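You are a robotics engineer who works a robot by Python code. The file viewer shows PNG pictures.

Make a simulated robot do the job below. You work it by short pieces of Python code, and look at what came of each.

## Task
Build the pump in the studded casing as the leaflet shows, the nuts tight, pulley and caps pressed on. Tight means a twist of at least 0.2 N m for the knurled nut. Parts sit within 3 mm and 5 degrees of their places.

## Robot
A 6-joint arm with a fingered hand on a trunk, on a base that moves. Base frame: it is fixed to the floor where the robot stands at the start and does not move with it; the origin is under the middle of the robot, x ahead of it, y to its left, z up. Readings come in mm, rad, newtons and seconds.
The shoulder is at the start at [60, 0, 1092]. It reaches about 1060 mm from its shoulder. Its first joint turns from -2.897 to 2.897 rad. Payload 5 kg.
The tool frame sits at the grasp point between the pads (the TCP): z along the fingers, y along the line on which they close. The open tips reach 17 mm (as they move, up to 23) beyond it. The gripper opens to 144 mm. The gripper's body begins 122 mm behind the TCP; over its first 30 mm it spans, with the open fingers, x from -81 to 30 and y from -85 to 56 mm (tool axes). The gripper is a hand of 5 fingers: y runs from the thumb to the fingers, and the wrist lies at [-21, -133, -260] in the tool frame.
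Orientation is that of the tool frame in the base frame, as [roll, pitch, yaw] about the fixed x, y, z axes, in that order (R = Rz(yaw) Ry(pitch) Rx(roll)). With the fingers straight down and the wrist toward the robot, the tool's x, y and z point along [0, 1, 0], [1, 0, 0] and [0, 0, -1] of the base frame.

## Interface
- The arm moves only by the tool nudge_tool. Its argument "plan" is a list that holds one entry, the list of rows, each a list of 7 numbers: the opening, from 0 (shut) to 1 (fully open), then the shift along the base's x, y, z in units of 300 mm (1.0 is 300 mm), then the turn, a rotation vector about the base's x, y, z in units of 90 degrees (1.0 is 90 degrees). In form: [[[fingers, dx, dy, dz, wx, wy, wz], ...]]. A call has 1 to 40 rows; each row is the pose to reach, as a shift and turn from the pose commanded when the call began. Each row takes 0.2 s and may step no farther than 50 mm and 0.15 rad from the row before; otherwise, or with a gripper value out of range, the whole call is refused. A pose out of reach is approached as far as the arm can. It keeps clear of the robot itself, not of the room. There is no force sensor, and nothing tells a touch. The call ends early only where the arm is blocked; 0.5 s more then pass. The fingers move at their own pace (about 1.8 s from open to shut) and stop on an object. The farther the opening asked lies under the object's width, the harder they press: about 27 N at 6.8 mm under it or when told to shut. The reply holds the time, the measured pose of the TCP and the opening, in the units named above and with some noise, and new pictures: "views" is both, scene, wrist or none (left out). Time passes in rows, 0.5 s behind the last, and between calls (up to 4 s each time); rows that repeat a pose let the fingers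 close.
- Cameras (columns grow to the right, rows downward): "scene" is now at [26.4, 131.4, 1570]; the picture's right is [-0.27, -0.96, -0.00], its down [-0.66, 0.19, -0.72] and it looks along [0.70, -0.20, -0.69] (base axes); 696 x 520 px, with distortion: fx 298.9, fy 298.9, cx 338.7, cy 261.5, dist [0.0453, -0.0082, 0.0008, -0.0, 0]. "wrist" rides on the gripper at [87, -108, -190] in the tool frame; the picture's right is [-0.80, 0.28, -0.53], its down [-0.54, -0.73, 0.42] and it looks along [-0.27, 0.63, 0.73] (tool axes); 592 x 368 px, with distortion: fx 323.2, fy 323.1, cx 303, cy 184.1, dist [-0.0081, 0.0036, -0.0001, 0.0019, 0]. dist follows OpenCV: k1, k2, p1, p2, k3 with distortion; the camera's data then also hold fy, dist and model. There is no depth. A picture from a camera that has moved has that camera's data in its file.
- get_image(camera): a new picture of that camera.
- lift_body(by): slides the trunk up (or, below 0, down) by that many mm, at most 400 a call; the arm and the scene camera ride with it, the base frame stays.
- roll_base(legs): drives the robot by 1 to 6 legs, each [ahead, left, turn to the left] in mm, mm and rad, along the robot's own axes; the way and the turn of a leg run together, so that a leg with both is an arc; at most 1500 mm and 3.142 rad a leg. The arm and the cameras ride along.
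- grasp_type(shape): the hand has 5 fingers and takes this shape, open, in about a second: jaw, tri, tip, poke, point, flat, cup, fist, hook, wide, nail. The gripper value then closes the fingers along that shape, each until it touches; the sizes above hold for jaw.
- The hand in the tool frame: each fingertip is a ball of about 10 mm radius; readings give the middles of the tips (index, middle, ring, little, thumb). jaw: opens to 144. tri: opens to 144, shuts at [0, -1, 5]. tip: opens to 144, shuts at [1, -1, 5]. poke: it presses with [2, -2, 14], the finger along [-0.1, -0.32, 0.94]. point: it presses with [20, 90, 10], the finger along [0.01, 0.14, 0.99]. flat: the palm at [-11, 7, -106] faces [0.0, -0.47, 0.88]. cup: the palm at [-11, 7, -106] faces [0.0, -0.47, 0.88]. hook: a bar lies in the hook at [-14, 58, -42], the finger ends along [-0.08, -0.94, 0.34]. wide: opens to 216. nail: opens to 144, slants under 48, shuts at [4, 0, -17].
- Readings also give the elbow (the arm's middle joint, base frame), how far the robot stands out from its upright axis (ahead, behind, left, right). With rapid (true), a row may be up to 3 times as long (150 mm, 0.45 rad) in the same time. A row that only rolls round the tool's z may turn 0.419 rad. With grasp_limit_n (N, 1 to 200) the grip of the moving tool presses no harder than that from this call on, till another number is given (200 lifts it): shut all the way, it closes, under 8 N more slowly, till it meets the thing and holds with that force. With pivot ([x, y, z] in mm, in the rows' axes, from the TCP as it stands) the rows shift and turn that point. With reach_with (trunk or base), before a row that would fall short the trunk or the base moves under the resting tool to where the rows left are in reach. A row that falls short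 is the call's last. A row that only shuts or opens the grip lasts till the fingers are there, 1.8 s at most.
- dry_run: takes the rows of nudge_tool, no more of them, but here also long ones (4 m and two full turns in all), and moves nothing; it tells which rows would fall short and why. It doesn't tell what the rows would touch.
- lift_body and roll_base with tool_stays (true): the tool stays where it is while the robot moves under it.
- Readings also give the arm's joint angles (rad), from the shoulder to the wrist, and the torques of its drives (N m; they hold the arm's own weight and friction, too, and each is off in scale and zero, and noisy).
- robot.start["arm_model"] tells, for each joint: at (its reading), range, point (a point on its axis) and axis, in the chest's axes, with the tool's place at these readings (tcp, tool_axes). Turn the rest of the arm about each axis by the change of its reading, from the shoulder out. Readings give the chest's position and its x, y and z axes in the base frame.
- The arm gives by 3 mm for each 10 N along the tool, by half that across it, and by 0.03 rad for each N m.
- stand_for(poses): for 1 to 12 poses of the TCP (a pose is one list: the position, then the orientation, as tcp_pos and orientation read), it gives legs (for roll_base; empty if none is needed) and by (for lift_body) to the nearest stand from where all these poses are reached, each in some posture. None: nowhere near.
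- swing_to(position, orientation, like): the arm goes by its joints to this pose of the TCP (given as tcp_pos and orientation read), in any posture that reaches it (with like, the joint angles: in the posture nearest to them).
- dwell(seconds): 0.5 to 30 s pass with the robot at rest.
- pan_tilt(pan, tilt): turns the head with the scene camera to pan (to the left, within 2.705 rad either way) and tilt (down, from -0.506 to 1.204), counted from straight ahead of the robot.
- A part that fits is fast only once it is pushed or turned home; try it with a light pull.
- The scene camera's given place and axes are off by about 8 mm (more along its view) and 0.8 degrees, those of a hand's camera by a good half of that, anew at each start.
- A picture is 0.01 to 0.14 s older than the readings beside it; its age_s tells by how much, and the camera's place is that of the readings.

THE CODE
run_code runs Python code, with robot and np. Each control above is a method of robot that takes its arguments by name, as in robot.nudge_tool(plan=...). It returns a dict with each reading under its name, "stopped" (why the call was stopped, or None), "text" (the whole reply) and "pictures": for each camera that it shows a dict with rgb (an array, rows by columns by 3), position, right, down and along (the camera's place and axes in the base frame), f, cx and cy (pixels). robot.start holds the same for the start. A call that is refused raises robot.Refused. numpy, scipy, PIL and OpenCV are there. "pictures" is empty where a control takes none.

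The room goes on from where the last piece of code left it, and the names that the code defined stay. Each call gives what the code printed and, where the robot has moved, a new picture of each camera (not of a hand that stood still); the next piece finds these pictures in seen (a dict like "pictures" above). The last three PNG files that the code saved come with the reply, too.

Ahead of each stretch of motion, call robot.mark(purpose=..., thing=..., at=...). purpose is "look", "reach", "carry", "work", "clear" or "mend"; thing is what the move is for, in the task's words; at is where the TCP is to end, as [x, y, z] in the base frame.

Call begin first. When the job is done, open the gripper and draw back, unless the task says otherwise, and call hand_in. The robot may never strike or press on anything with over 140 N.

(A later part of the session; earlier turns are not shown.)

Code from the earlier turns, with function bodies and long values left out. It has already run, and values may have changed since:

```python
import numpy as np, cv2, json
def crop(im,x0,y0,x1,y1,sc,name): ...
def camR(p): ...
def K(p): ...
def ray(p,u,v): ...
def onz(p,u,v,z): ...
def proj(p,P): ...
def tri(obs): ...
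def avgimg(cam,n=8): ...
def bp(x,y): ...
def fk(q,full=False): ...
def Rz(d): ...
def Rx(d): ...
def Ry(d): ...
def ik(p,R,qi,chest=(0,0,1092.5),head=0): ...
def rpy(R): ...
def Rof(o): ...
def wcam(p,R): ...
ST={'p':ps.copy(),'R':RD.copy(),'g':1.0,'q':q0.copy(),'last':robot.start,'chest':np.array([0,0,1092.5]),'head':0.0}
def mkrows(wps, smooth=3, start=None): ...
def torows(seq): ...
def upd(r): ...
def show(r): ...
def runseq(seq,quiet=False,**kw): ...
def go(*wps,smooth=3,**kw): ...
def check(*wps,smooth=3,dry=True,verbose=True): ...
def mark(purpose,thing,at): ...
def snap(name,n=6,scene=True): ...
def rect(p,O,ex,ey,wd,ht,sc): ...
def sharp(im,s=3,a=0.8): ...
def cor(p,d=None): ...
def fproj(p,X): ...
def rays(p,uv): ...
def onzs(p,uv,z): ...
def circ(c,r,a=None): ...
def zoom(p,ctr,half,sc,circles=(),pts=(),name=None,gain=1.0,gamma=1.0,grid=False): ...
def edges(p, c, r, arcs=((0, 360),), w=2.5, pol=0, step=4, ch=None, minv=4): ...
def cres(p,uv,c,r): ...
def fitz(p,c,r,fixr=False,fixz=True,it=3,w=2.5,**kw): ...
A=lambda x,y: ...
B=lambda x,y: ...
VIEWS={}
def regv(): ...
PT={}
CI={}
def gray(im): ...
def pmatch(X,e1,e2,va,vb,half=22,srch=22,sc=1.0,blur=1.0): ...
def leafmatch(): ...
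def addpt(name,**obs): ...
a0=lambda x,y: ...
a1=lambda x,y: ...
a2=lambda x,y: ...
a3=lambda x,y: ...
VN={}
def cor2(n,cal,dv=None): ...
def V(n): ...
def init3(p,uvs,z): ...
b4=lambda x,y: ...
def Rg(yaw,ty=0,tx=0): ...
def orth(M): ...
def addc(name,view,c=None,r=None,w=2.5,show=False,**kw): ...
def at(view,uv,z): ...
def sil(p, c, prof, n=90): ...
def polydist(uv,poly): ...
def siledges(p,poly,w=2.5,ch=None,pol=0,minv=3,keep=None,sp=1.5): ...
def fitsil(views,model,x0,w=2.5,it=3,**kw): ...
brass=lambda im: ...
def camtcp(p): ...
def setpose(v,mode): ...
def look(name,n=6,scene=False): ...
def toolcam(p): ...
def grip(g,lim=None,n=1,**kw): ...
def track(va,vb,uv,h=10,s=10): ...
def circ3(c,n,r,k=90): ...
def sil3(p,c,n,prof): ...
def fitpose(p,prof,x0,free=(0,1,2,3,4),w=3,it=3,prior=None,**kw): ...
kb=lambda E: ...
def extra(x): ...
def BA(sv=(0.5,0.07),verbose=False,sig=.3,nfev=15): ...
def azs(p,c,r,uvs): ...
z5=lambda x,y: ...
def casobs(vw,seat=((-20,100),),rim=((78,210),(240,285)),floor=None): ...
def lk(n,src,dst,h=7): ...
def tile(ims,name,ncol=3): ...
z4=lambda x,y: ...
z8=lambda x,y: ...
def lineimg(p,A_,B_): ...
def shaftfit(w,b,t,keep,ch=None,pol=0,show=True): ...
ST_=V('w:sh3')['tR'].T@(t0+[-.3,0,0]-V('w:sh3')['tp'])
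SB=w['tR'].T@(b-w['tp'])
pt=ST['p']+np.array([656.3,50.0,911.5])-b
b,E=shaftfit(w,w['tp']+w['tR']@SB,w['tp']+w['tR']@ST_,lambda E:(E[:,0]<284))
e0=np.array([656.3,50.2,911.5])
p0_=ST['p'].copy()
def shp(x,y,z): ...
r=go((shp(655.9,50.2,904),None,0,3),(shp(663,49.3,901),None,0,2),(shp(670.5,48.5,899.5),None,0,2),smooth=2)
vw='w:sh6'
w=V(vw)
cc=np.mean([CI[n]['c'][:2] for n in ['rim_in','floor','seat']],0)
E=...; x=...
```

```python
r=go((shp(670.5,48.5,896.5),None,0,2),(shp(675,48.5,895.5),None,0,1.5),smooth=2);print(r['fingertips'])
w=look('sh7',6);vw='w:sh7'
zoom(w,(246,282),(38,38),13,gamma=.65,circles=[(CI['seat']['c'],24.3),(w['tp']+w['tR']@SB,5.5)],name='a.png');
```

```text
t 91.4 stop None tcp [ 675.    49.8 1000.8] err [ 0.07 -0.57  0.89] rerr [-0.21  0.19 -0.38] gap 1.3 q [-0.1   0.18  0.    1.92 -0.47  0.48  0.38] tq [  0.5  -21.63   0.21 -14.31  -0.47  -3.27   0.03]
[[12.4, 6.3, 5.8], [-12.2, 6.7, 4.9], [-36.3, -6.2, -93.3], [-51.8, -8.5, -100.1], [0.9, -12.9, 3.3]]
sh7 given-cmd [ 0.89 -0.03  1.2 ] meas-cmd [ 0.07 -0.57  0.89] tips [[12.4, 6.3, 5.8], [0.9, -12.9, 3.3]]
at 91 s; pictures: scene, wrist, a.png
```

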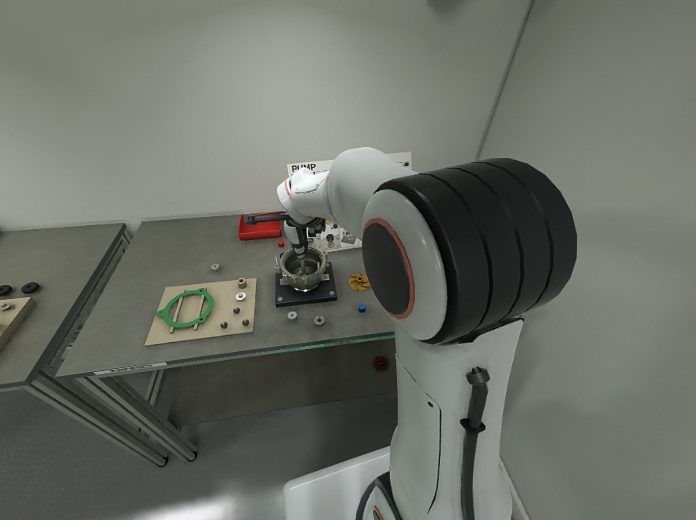

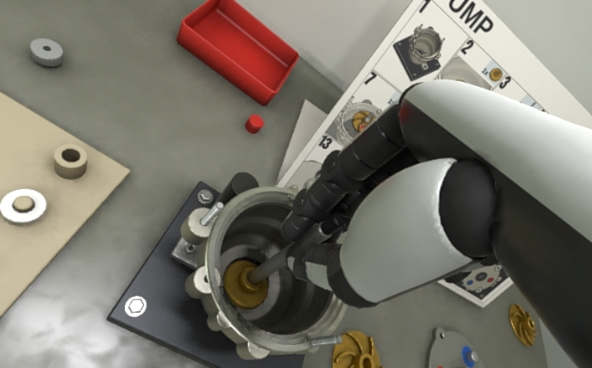

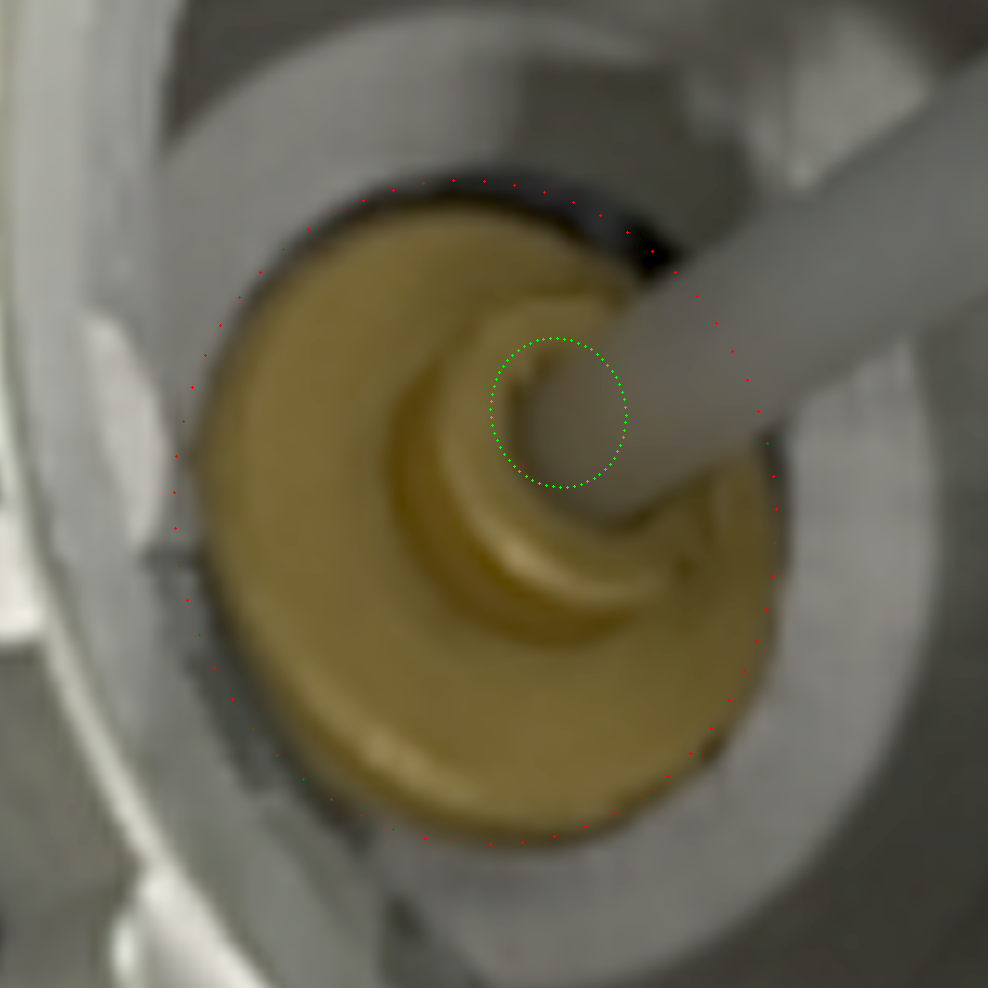

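```python
mark('work','bush',shp(669.8,48.5,887))
r=go((shp(672.3,48.6,891.5),None,0,1.7),(shp(669.8,48.6,887),None,0,1.7),smooth=2);print(r['fingertips'])
w=look('sh8',6);vw='w:sh8'
for n,h in [('studL',5),('boltFL',7),('studF',5),('boardc',7),('red',9)]: lk(n,'w:sh6',vw,h)
casobs(vw,seat=None,floor=((-70,50),),rim=((5,250),));BA();w=V(vw)
zoom(w,(252,276),(42,42),12,gamma=.65,circles=[(CI['seat']['c'],24.3),([*cc,896.5],11.5),([*cc,884],23.9)],name='a.png');
```

```text
t 93.3 stop None tcp [670.4  51.6 997.4] err [0.67 1.13 5.99] rerr [-0.21 -0.27 -0.15] gap 1.5 q [-0.1   0.17  0.    1.94 -0.49  0.46  0.41] tq [ -0.25 -15.68   0.39  -9.29  -0.51  -0.99  -0.05]
[[12.4, 6.3, 5.8], [-12.2, 6.7, 4.9], [-36.3, -6.2, -93.3], [-51.8, -8.5, -100.1], [0.5, -11.4, 2.4]]
sh8 given-cmd [1.22 0.91 6.7 ] meas-cmd [0.67 1.13 5.99] tips [[12.4, 6.3, 5.8], [0.5, -11.4, 2.4]]
studL [-1.6  2.1]; boltFL [-0.8  1.3]; studF [-2.1  1. ]; boardc [-1.   1.7]; red [-1.   1.1]; floor w:sh8 [668.06  49.17 892.91] 35.46 23 0.11
rim_in w:sh8 [667.87  49.55 962.07] 52.75 68 0.12
cost 244.9 2050 w [-4.69  4.49 -6.8   0.34 -0.2  -0.04] [0.4  0.37 0.53 0.05 0.05 0.06] cam in tool [  90.9  -117.18 -189.82] 
s [ 6.17 -4.36 16.38  0.08 -0.36 -0.16]
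at 93 s; pictures: scene, wrist, a.png
```

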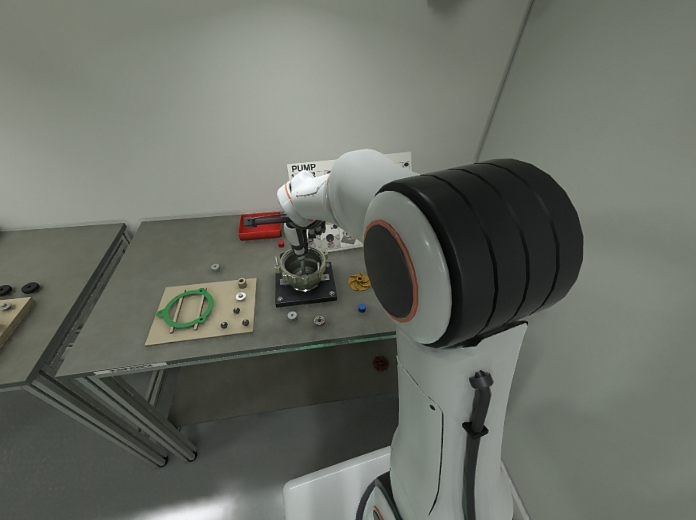

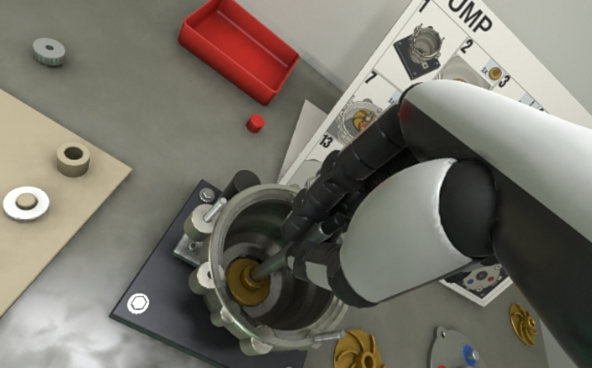

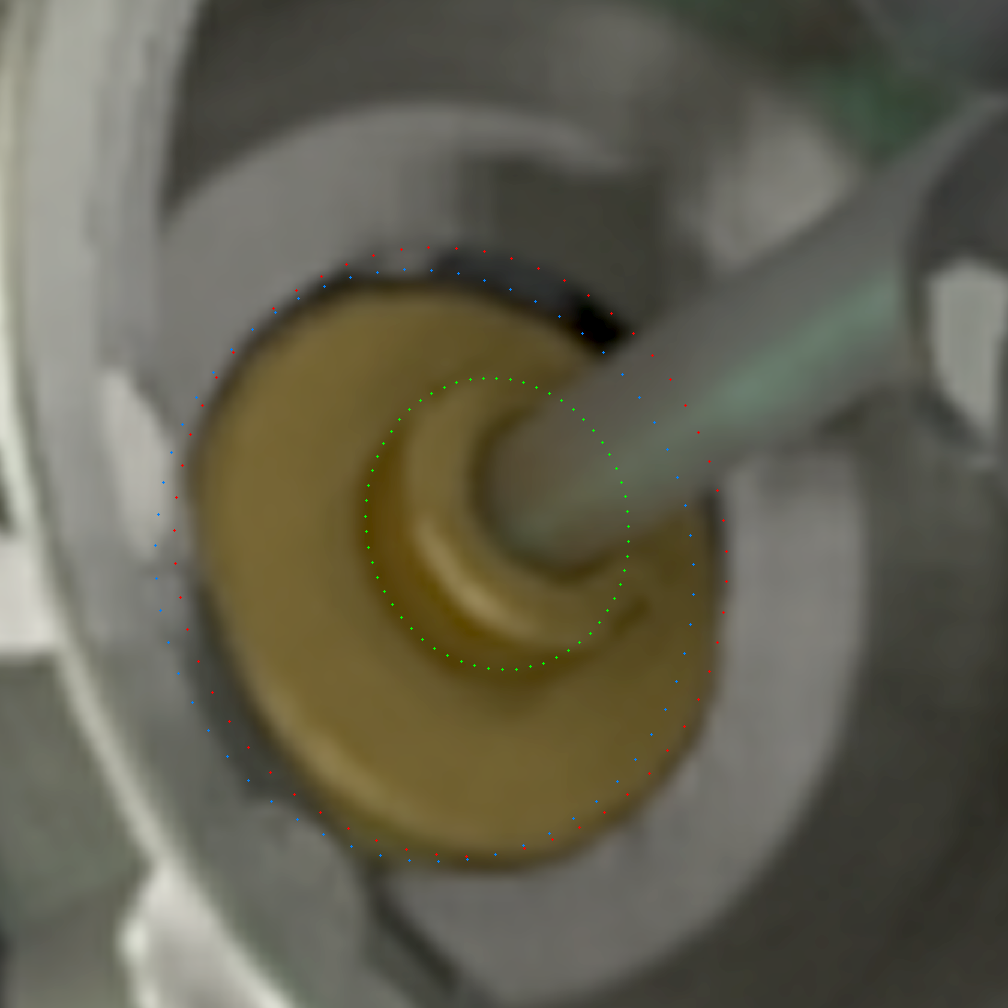

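```python
vw='w:sh7'
for n,h in [('studL',5),('boltFL',7),('studF',5),('boardc',7),('red',9)]: lk(n,'w:sh6',vw,h)
casobs(vw,seat=None,floor=((-70,50),),rim=((5,250),));VIEWS['w:sh8']['loose']=4;BA()
cc=np.mean([CI[n]['c'][:2] for n in ['rim_in','floor','seat']],0);print(cc,VN['w:sh7'],VN['w:sh8'])
ims=[]
for k in ['sh6','sh7','sh8']:
    p=V('w:'+k)
    x,E=fitpose(p,[(23,0),(23.8,1),(23.8,5.5),(22.5,6.8)],[*(cc+[-2,0]),884,13,3],free=(0,1,2,3,4),ch=[1,0,-1],pol=-1,w=4,keep=lambda E:~((E[:,0]>252)&(E[:,1]<280)),prior=lambda x:[(x[2]-884.3)/.3,(x[3]-13)/4,x[4]/6]);print(x[:2]-cc)
    n=np.array([np.tan(np.radians(x[3])),np.tan(np.radians(x[4])),1]);n/=np.linalg.norm(n)
    im=rect(p,[cc[0]+36,cc[1]+36,889.6],[0,-1,0],[-1,0,0],72,72,8.5);im=(255*(im/255.)**.65).astype(np.uint8)
    cv2.circle(im,(306,306),int(24.3*8.5),(255,0,0),1)
    for h,r_ in [(17.5,11.5),(9,12)]:
      for X in circ3(x[:3]+h*n,n,r_,50):
        Y=p['position']+(X-p['position'])*(889.6-p['position'][2])/(X[2]-p['position'][2]);cv2.circle(im,(int((cc[1]+36-Y[1])*8.5),int((cc[0]+36-Y[0])*8.5)),1,(0,255,0),-1)
    ims.append(im)
tile(ims,'a.png')
```

```text
studL [ 1.7 -1.9]; boltFL [ 1.6 -1.8]; studF [ 1.4 -2. ]; boardc [ 1.1 -1.3]; red [ 0.9 -1.2]; floor w:sh7 [671.86  47.7  892.86] 35.17 27 0.09
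rim_in w:sh7 [671.09  47.72 961.94] 53.52 69 0.11
cost 250.2 2115 w [-4.54  4.67 -6.6   0.35 -0.19 -0.04] [0.39 0.37 0.52 0.05 0.05 0.06] cam in tool [  90.62 -117.13 -189.67] 
s [ 6.22 -4.71 16.62  0.09 -0.37 -0.17]
[669.68  48.32] [-0.53  0.62 -0.28  0.05  0.05  0.01] [ 1.51 -1.35 -1.22 -0.03 -0.01 -0.09]
pose [665.6   47.12 884.29  19.16  -7.24] n 77 med 0.25
[-4.09 -1.2 ]
pose [669.55  45.12 879.19  14.06  -3.39] n 79 med 0.13
[-0.13 -3.2 ]
pose [667.89  46.92 884.29  17.39  -6.92] n 74 med 0.21
[-1.79 -1.4 ]
at 93 s; pictures: a.png
```

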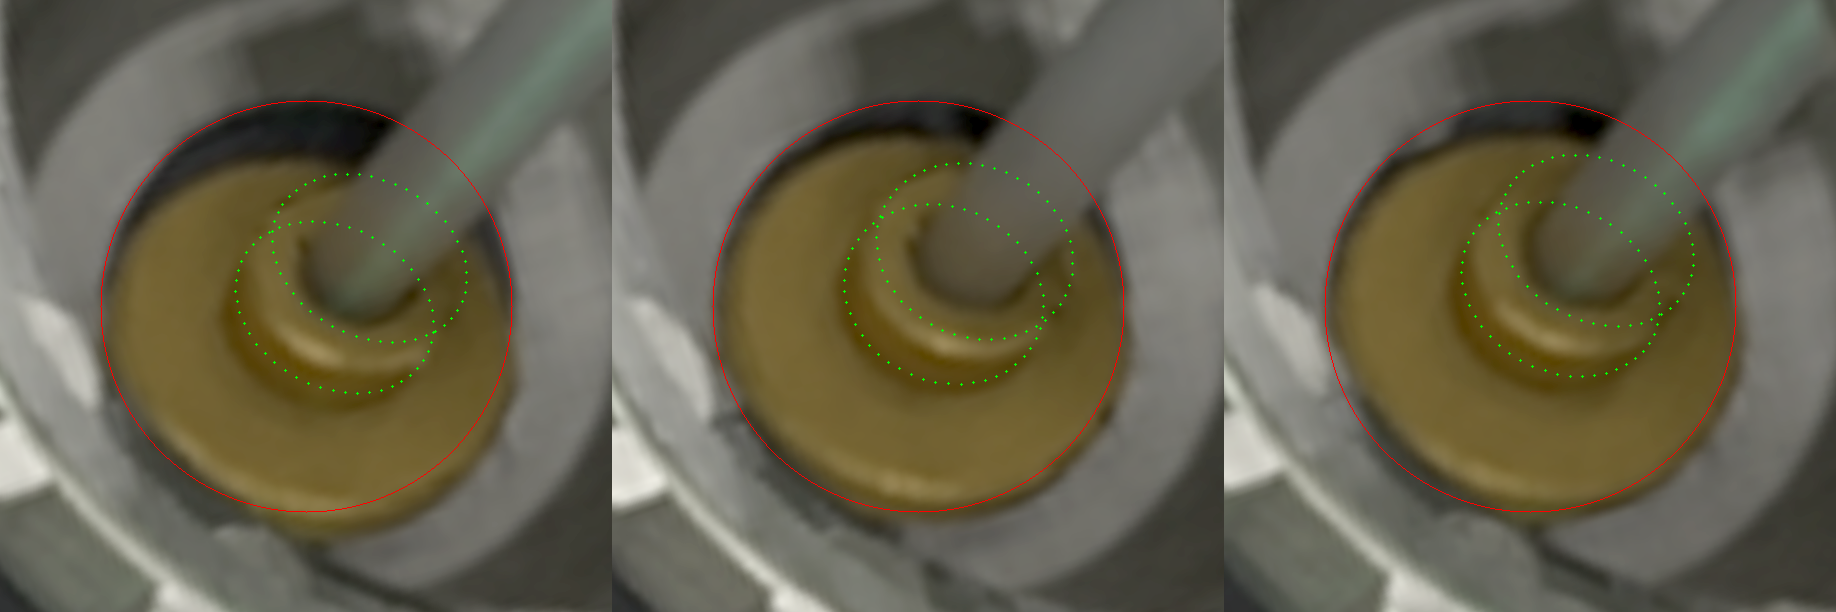

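```python
mark('work','bush',shp(679,50.3,896.5))
r=go((shp(671,48.8,896),None,0,3),(shp(679,50.3,896.5),None,0,2),smooth=2);print(r['fingertips'])
def seatview(k,src):
    vw='w:'+k
    for n,h in [('studL',5),('boltFL',7),('studF',5),('boardc',7),('red',9)]: lk(n,src,vw,h)
    casobs(vw,seat=None,floor=((-70,50),),rim=((5,250),));VIEWS[vw]['loose']=2;BA();p=V(vw);print(VN[vw])
    im=rect(p,[cc[0]+36,cc[1]+36,889.6],[0,-1,0],[-1,0,0],72,72,8.5);im=(255*(im/255.)**.65).astype(np.uint8)
    cv2.circle(im,(306,306),int(24.3*8.5),(255,0,0),1)
    for X in circ([*cc,896.3],11.5):
        Y=p['position']+(X-p['position'])*(889.6-p['position'][2])/(X[2]-p['position'][2]);cv2.circle(im,(int((cc[1]+36-Y[1])*8.5),int((cc[0]+36-Y[0])*8.5)),1,(0,255,0),-1)
    return im
w=look('sh9',6);im=seatview('sh9','w:sh7');tile([ims[1],im],'a.png')
```

```text
t 95.5 stop None tcp [ 678.4   51.8 1001.1] err [-0.53 -0.37  0.19] rerr [-0.2   0.25 -0.27] gap 1.6 q [-0.1   0.19  0.    1.9  -0.47  0.49  0.38] tq [  0.44 -21.6    0.47 -14.05  -0.46  -3.23   0.03]
[[12.4, 6.3, 5.8], [-12.2, 6.7, 4.9], [-36.3, -6.2, -93.3], [-51.8, -8.5, -100.1], [0.5, -11.4, 2.4]]
sh9 given-cmd [-0.08  0.21  0.8 ] meas-cmd [-0.53 -0.37  0.19] tips [[12.4, 6.3, 5.8], [0.5, -11.4, 2.4]]
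studL [-0.3 -0.6]; boltFL [-0.  -0.7]; studF [-0.6 -1.3]; boardc [-0.1 -0.4]; red [-0.4 -0. ]; floor w:sh9 [670.49  48.72 893.06] 35.2 26 0.05
rim_in w:sh9 [669.95  48.7  962.18] 53.19 66 0.11
cost 256.0 2177 w [-4.52  4.67 -6.57  0.35 -0.18 -0.04] [0.39 0.36 0.52 0.05 0.05 0.06] cam in tool [  90.6  -117.11 -189.66] 
s [ 6.18 -4.82 16.64  0.1  -0.37 -0.17]
[ 0.07  0.3  -0.53  0.01 -0.05  0.02]
at 96 s; pictures: scene, wrist, a.png
```

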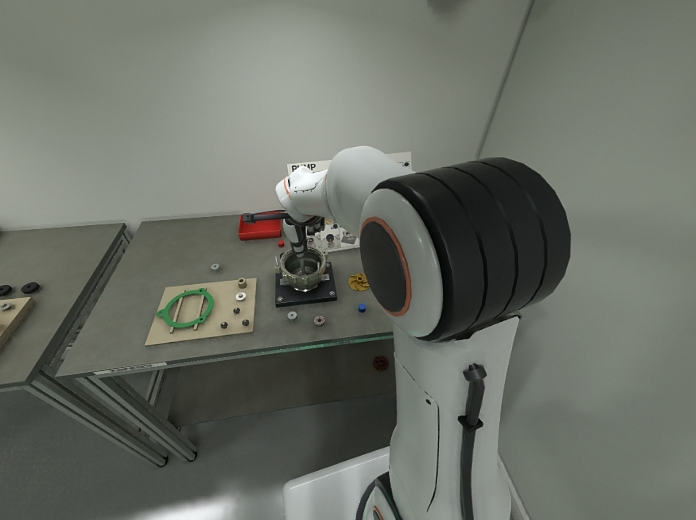

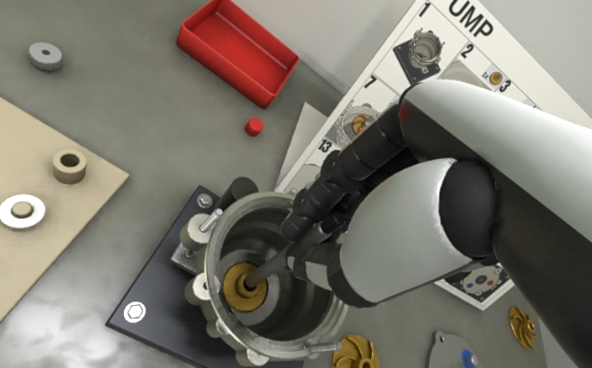

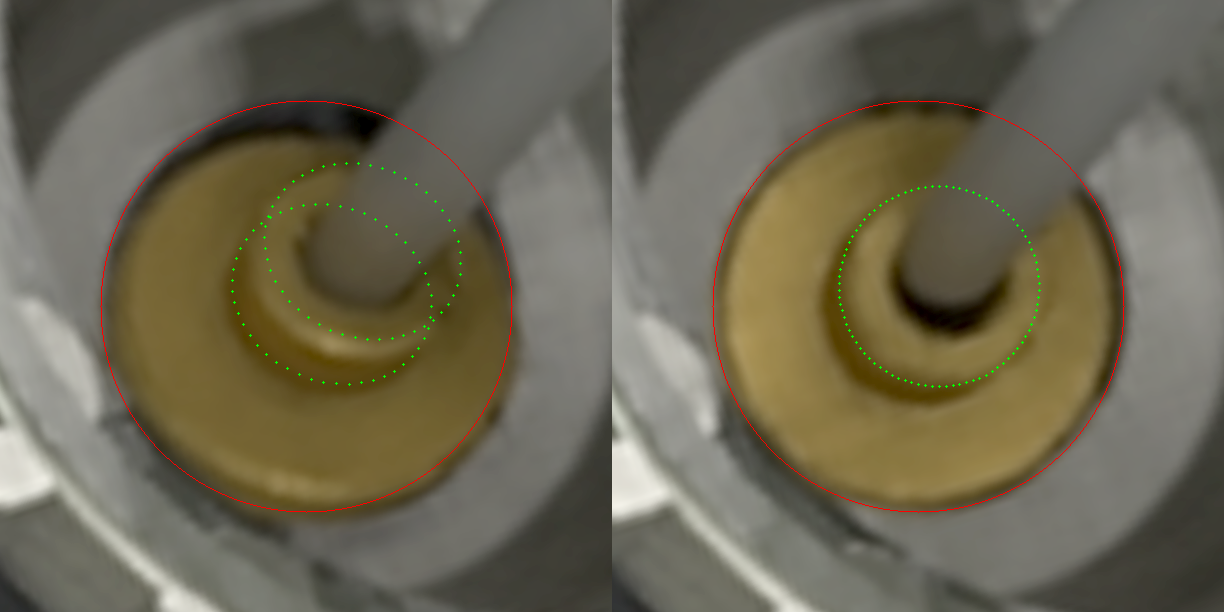

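```python
mark('carry','shaft',shp(669.9,48.4,882))
r=go((shp(671.5,48.6,895),None,0,2.5),(shp(669.9,48.4,885),None,0,2.5),smooth=2);print(r['fingertips'])
w=look('sh10',6);im=seatview('sh10','w:sh9');w=V('w:sh10')
tile([im,zoom(w,(295,245),(62,45),7,gamma=.7,circles=[([*cc,899],6),([*cc,950],6),([*cc,1026],3.6),([*cc,1011],6)])],'a.png')
```

```text
t 97.8 stop None tcp [670.3  50.7 988.8] err [ 0.47  0.43 -0.61] rerr [-0.16  0.13 -0.32] gap 1.6 q [-0.1   0.18  0.    1.94 -0.49  0.45  0.41] tq [  0.57 -21.64   0.33 -14.42  -0.47  -3.07   0.  ]
[[12.4, 6.3, 5.8], [-12.2, 6.7, 4.9], [-36.3, -6.2, -93.3], [-51.8, -8.5, -100.1], [1.2, -12.7, 2.9]]
sh10 given-cmd [1.45 1.83 0.35] meas-cmd [ 0.47  0.43 -0.61] tips [[12.4, 6.3, 5.8], [1.2, -12.7, 2.9]]
studL [-0.9 -0.5]; boltFL [-0.6 -0.7]; studF [-1.1 -0.3]; boardc [-0.9 -0.5]; red [ 0.1 -0.9]; floor w:sh10 [670.41  48.84 893.06] 35.43 23 0.04
rim_in w:sh10 [669.99  49.1  962.21] 53.16 66 0.12
cost 262.0 2238 w [-4.52  4.64 -6.53  0.36 -0.19 -0.04] [0.39 0.36 0.52 0.05 0.05 0.06] cam in tool [  90.61 -117.07 -189.65] 
s [ 6.13 -4.84 16.65  0.1  -0.37 -0.17]
[ 0.81  0.01 -0.13  0.12  0.06 -0.01]
at 98 s; pictures: scene, wrist, a.png
```

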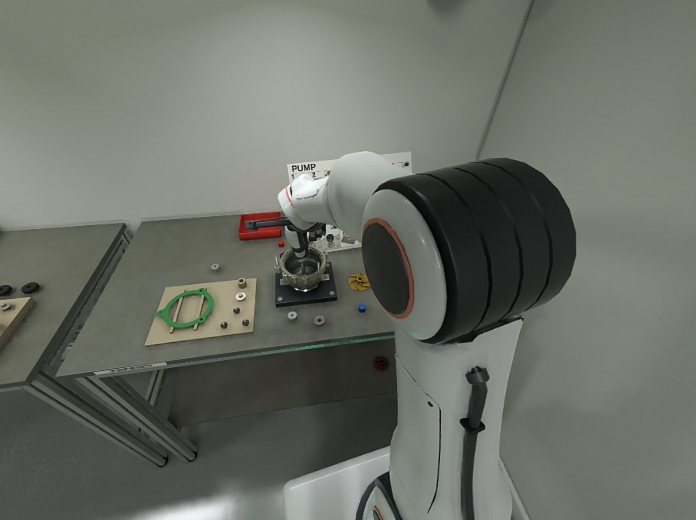

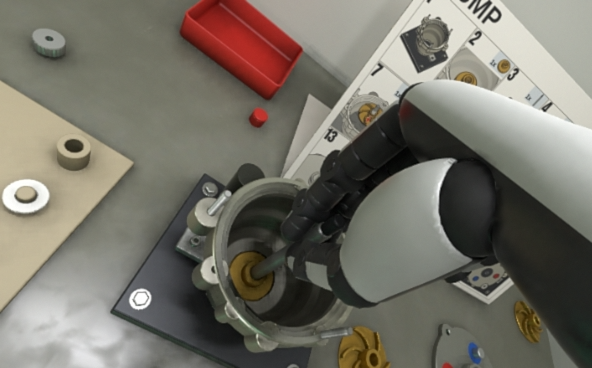

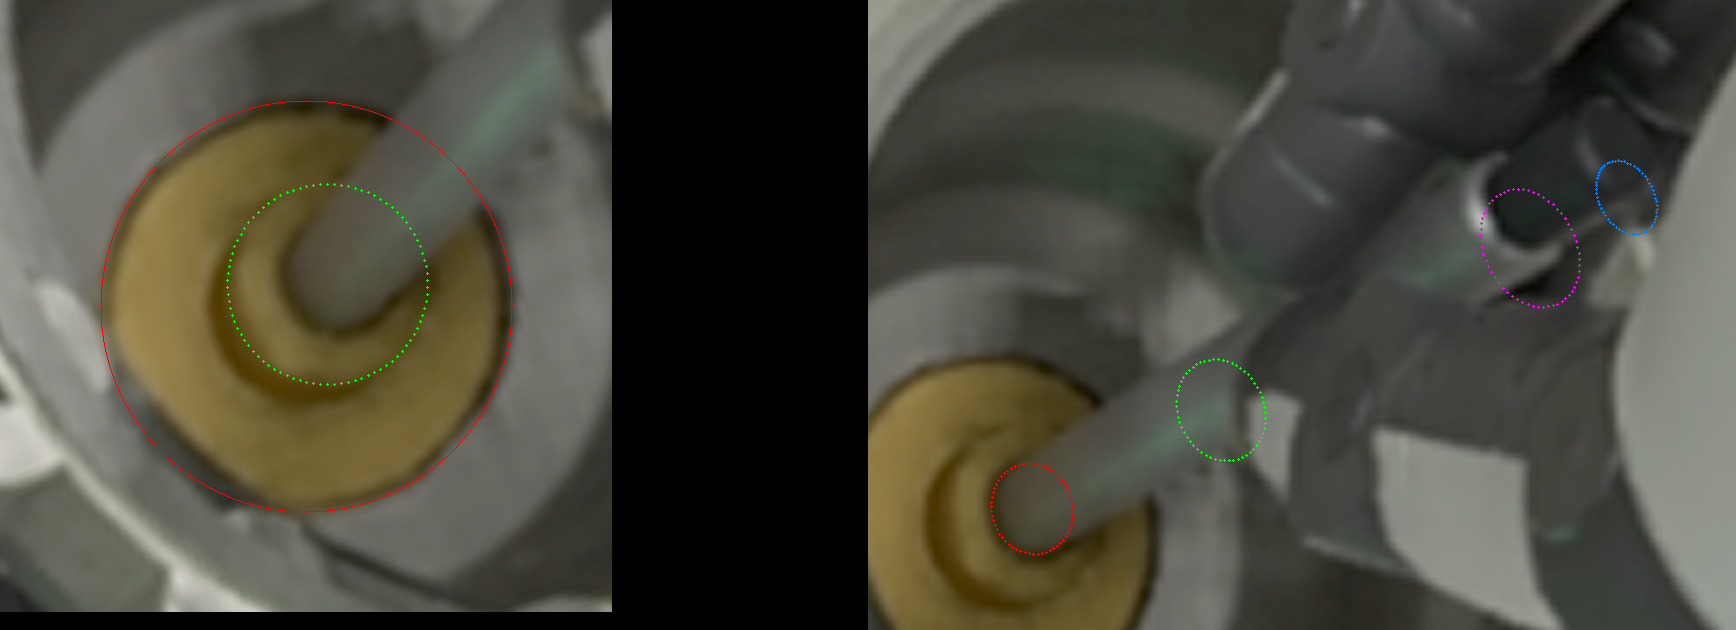

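```python
r=go((shp(667.6,46.2,883),None,0,2),(shp(667.6,46.2,877),None,0,2),smooth=2);print(r['fingertips'])
w=look('sh11',4)
zoom(w,(295,245),(62,45),8,gamma=.7,circles=[([*cc,899],6),([*cc,950],6),([*cc,1022],3.6),([*cc,1007],6)],name='a.png');
```

```text
t 99.2 stop None tcp [668.6  49.2 984.7] err [1.07 1.13 3.29] rerr [-0.17  0.01 -0.21] gap 1.7 q [-0.1   0.19  0.    1.96 -0.5   0.43  0.43] tq [  0.28 -19.01   0.23 -12.32  -0.6   -2.14  -0.01]
[[12.4, 6.3, 5.8], [-12.2, 6.7, 4.9], [-36.3, -6.2, -93.3], [-51.8, -8.5, -100.1], [1.2, -12.7, 2.9]]
sh11 given-cmd [0.9  1.83 2.09] meas-cmd [1.07 1.13 3.29] tips [[12.4, 6.3, 5.8], [1.2, -12.7, 2.9]]
at 99 s; pictures: scene, wrist, a.png
```

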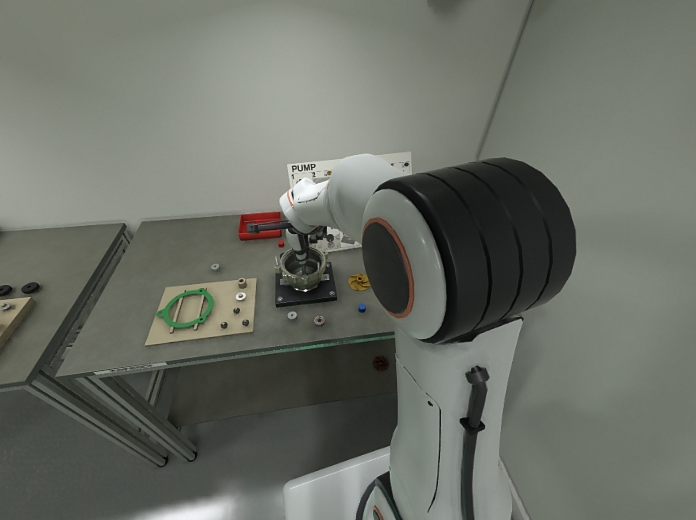

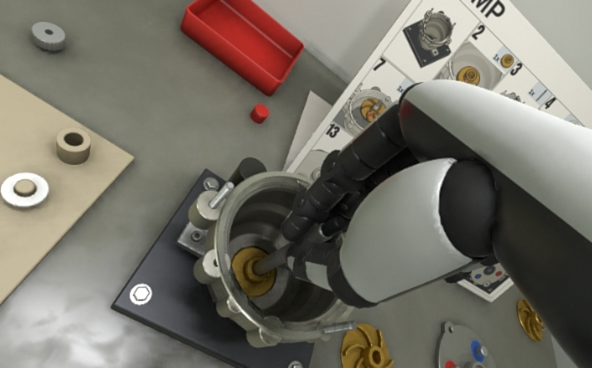

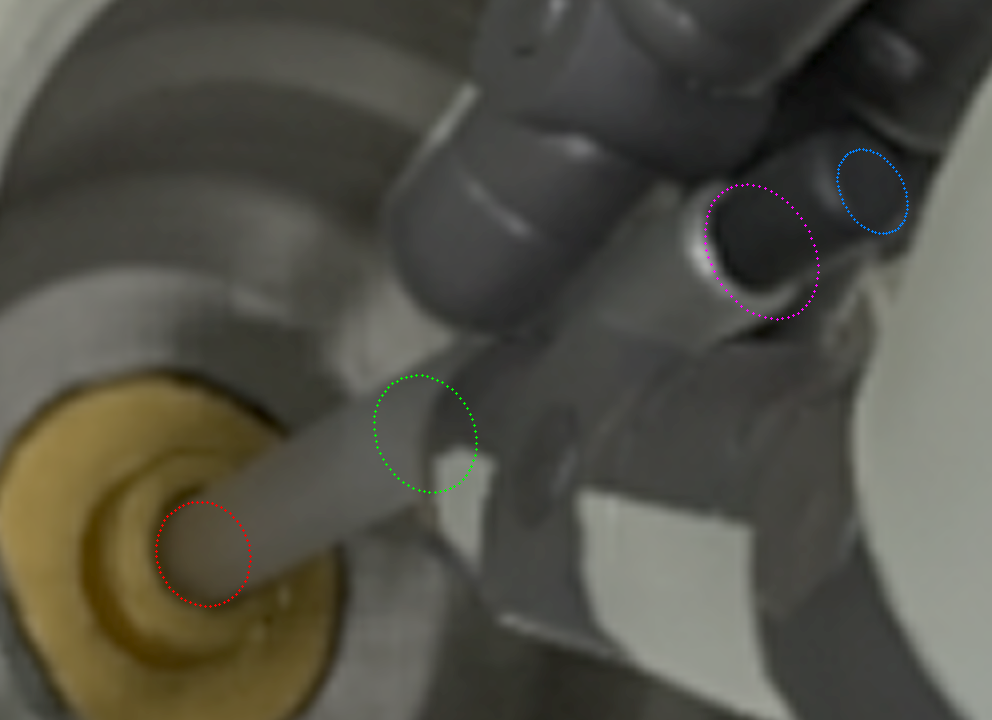

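```python
p=ST['p'].copy()
mark('clear','shaft',p+[0,0,70])
r=go((p+[0,0,3],None,0,5),(None,None,0.2),(p+[0,0,70],None,0.26,25),smooth=1)
w=look('sh12',6,scene=True);im=seatview('sh12','w:sh10');w=V('w:sh12')
P0=np.array([664,240,880.])
tile([zoom(w,(270,258),(45,40),7,gamma=.7,circles=[([*cc,899],6),([*cc,1021.5],3.6),([*cc,1007],6)])]+[zoom(V('w:'+k),P0,(32,28),10,grid=True) for k in ['sh1','sh10','bush29','bush27']]+[zoom(V('s:0'),P0,(16,14),20,grid=True)],'a.png')
```

```text
t 101.2 stop None tcp [ 668.    49.5 1051.7] err [0.47 1.43 0.29] rerr [-0.16  0.13 -0.32] gap 37.5 q [-0.1   0.11  0.    1.87 -0.43  0.61  0.26] tq [  0.31 -20.07   0.31 -14.87  -0.5   -2.95   0.  ]
sh12 given-cmd [-0.07  0.28  1.28] meas-cmd [0.47 1.43 0.29] tips [[11.7, 29.4, 6.1], [0.0, -30.0, 4.1]]
studL [-0.4 -0.5]; boltFL [-1.1 -0.6]; studF [-0.1 -1.3]; boardc [-0.1 -0.3]; red [-0.6 -0.5]; floor w:sh12 [670.09  48.84 893.1 ] 35.43 33 0.12
rim_in w:sh12 [670.03  48.77 962.19] 53.2 71 0.12
cost 268.2 2307 w [-4.48  4.65 -6.51  0.36 -0.18 -0.05] [0.39 0.36 0.52 0.05 0.05 0.06] cam in tool [  90.57 -117.04 -189.65] 
s [ 6.14 -4.92 16.67  0.1  -0.37 -0.18]
[-0.12  0.4  -0.19  0.01 -0.1  -0.03]
at 101 s; pictures: scene, wrist, a.png
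```

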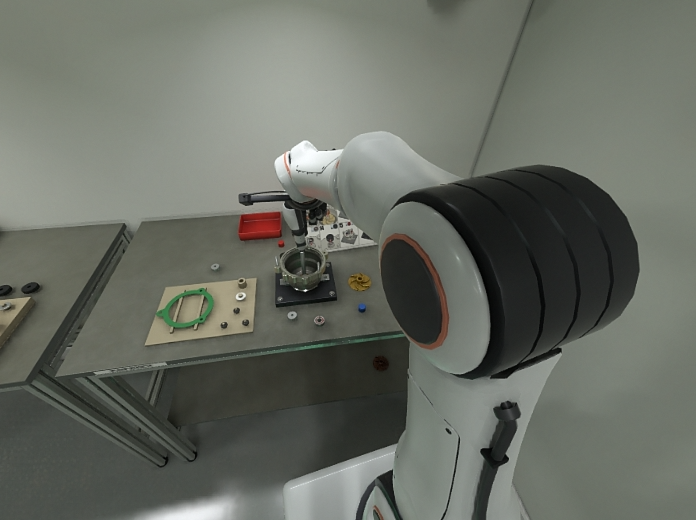

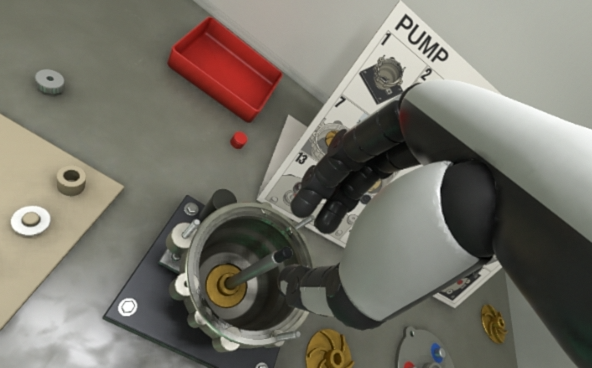

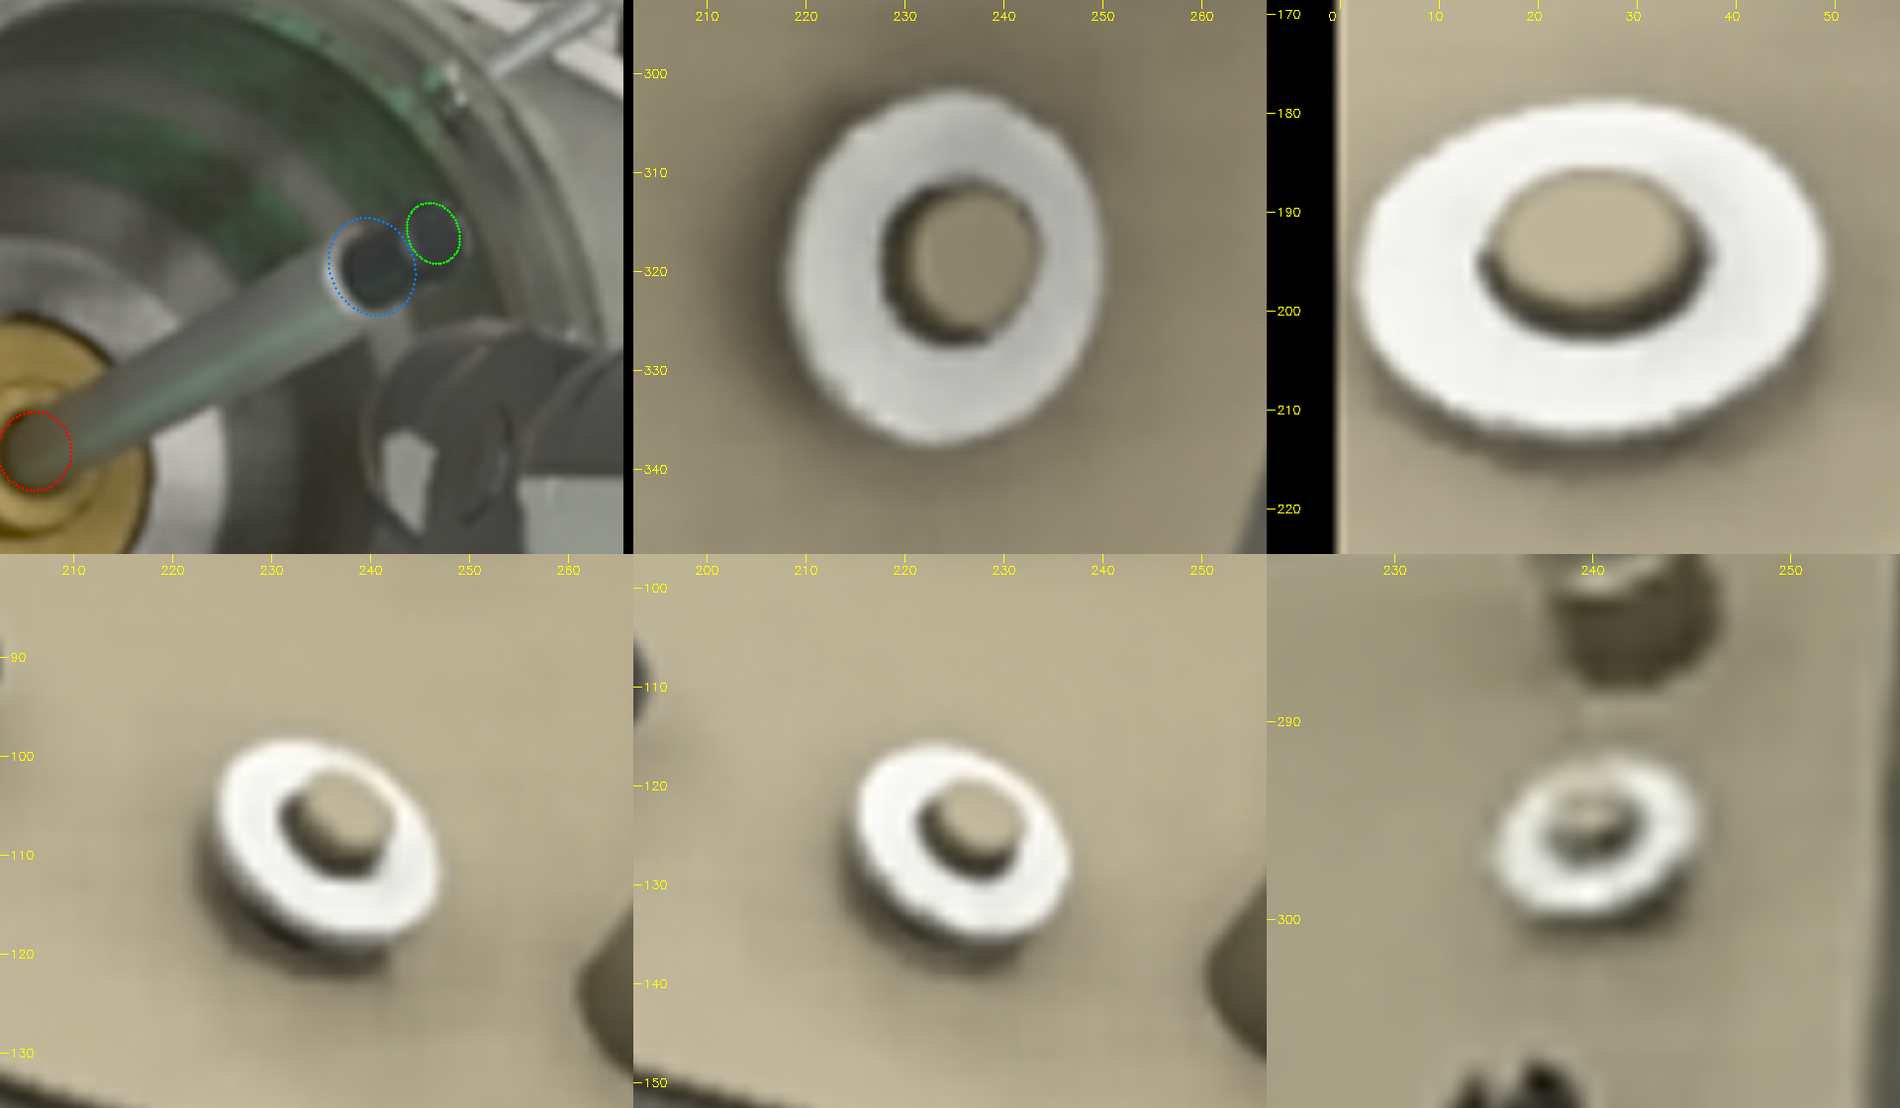

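```python
for k in ['sh1','sh3','sh10','sh12','bush29','bush27']:
    addc('thr','w:'+k,P0,14,pol=-1,ch=[0,0,1],w=4)
for k,uv in [('sh1',(237,318.3)),('sh10',(25.3,192.8)),('bush29',(238,105.3)),('bush27',(227.8,122.7))]:
    addpt('peg',**{'w_'+k:uv})
addc('nutL2','w:sh1',CI['nutLh']['c'],3.2,pol=1,step=10,w=4)
for k in ['sh3','sh4','sh10','sh12']: addc('nutL2','w:'+k,pol=1,step=10,w=3)
BA(verbose=['thr','nutL2','nutLh']);print(PT['peg']['X'],PT['boardc']['X'])
c=CI['thr']['c']
tile([zoom(V('w:'+k),c,(26,24),12,gamma=.9,circles=[(c,CI['thr']['r']),(c-[0,0,3],CI['thr']['r']),([c[0],c[1],866.3],9)]) for k in ['sh10','bush29','sh12']],'a.png')
```

```text
thr w:sh1 [665.3  241.11 880.  ] 14.01 90 0.12
thr w:sh3 [665.33 240.46 880.  ] 13.98 90 0.12
thr w:sh10 [665.19 240.19 880.  ] 13.92 80 0.12
thr w:sh12 [665.49 240.05 880.  ] 13.89 90 0.12
thr w:bush29 [665.49 240.44 880.  ] 13.92 90 0.12
thr w:bush27 [665.57 240.2  880.  ] 14.03 90 0.12
nutL2 w:sh1 [818.61 313.34 875.51] 3.1 36 0.01
nutL2 w:sh3 [818.42 313.   875.51] 3.02 36 0.01
nutL2 w:sh4 [818.63 313.52 875.51] 3.1 36 0.06
nutL2 w:sh10 [818.58 313.92 875.51] 3.1 36 0.0
nutL2 w:sh12 [818.86 313.54 875.51] 3.12 36 0.04
cost 288.2 2682 w [-4.36  4.51 -6.42  0.38 -0.16 -0.06] [0.38 0.35 0.51 0.05 0.05 0.05] cam in tool [  90.52 -116.85 -189.7 ] 
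s [ 6.21 -5.16 16.63  0.12 -0.36 -0.18]
nutLh [819.42 315.2  875.5 ] 3.2 [0.52 0.44 0.76 0.02] [0.02, 0.18, 0.07, 0.07, 0.07, 0.04, 0.06, 0.03, 0.1, 0.06, 0.05, 0.02, 0.11]
thr [665.53 240.4  879.78] 13.96 [0.33 0.35 0.69 0.04] [0.18, 0.11, 0.08, 0.1, 0.13, 0.12]
nutL2 [817.51 313.01 877.25] 3.08 [0.57 0.42 0.85 0.04] [0.03, 0.06, 0.06, 0.03, 0.07]
[665.54 240.38 885.22] [739.04 191.06 866.07]
at 101 s; pictures: a.png
```

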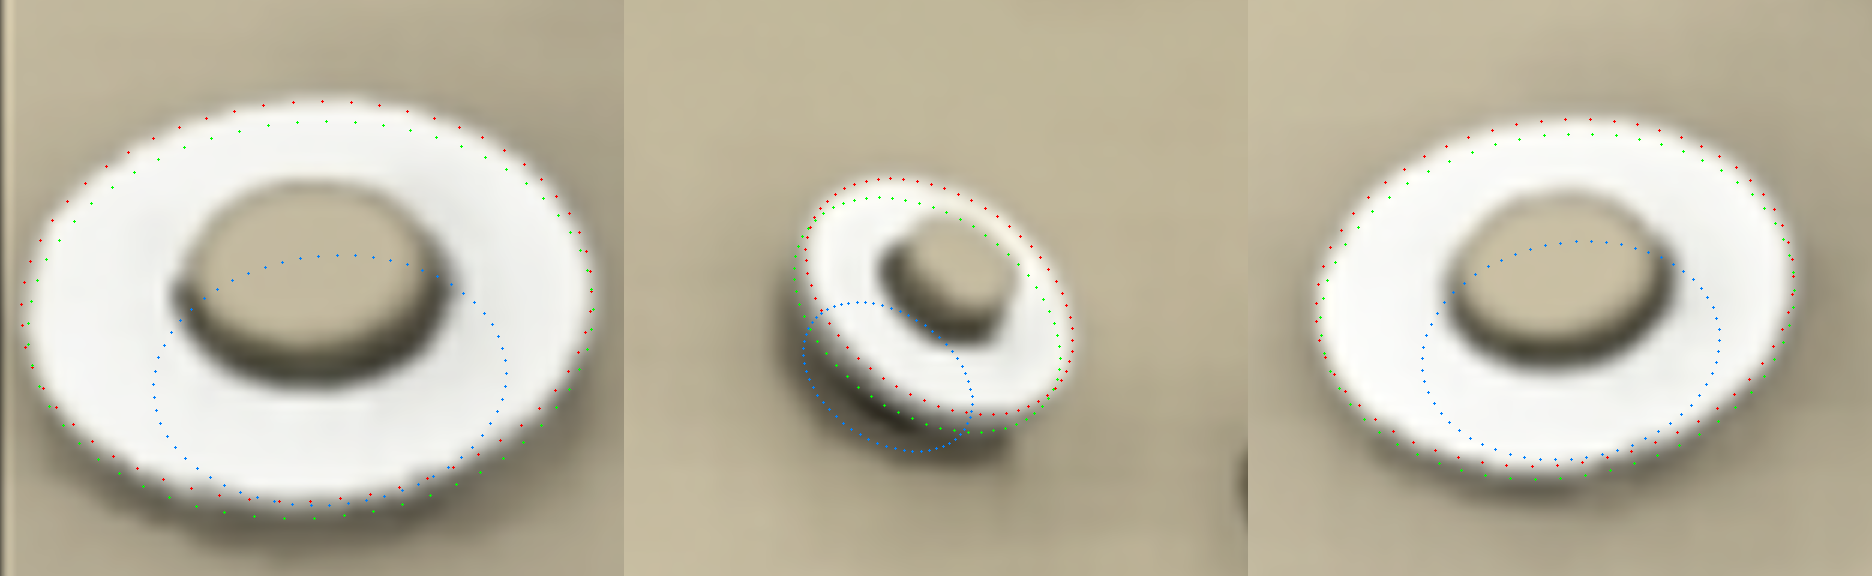

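```python
Rw=Rg(55,0,-2);GW=np.array([0.0,1.8,4.8])
pw=np.array([665.5,240.4,877.8])-Rw@GW-[0.1,0.7,-0.3]
wps=[(np.array([666,185,1040.]),Rg(35,0,-2),0.27,35),(pw+[0,0,70],Rw,0.26,35),(pw+[0,0,14],Rw,0.26,24),(pw,Rw,0.26,7)]
Q=check(*wps,dry=False)
mark('reach','white washer',pw)
r=go(*wps);print(r['fingertips'])
w=look('th1',4)
c,r_,uv,e=fitz(w,CI['thr']['c'],14,pol=-1,ch=[0,0,1],w=4,arcs=((-60,170),));print(c,r_,e,'in tool',w['tR'].T@(c-[0,0,1.5]-w['tp']))
zoom(w,(305,245),(55,50),9,gamma=.7,circles=[(CI['thr']['c'],14)],pts=w['tp']+w['tips']@w['tR'].T,name='a.png');
```

```text
rows 16 maxerr 0.0 qend [-0.2   0.53  0.    1.75  0.82  0.64 -1.71] min|q6| 0.55 maxdq [0.01 0.07 0.   0.03 0.15 0.04 0.22]
t 104.9 stop None tcp [663.3 239.  884.6] err [-0.97  0.91  1.77] rerr [-0.16  0.11  0.02] gap 37.6 q [-0.2   0.53  0.    1.75  0.8   0.64 -1.69] tq [ -0.12 -23.14   0.25 -11.11   1.06   0.1   -0.01]
[[11.7, 29.4, 6.1], [-11.7, 29.0, 6.0], [-34.8, -9.8, -78.9], [-52.2, -12.1, -87.8], [0.0, -30.0, 4.1]]
th1 given-cmd [ 0.3  -0.29  1.76] meas-cmd [-0.97  0.91  1.77] tips [[11.7, 29.4, 6.1], [0.0, -30.0, 4.1]]
[664.97 240.34 879.78] 14.092159481370949 0.13613735849236164 in tool [0.24 1.98 5.96]
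at 105 s; pictures: scene, wrist, a.png
```

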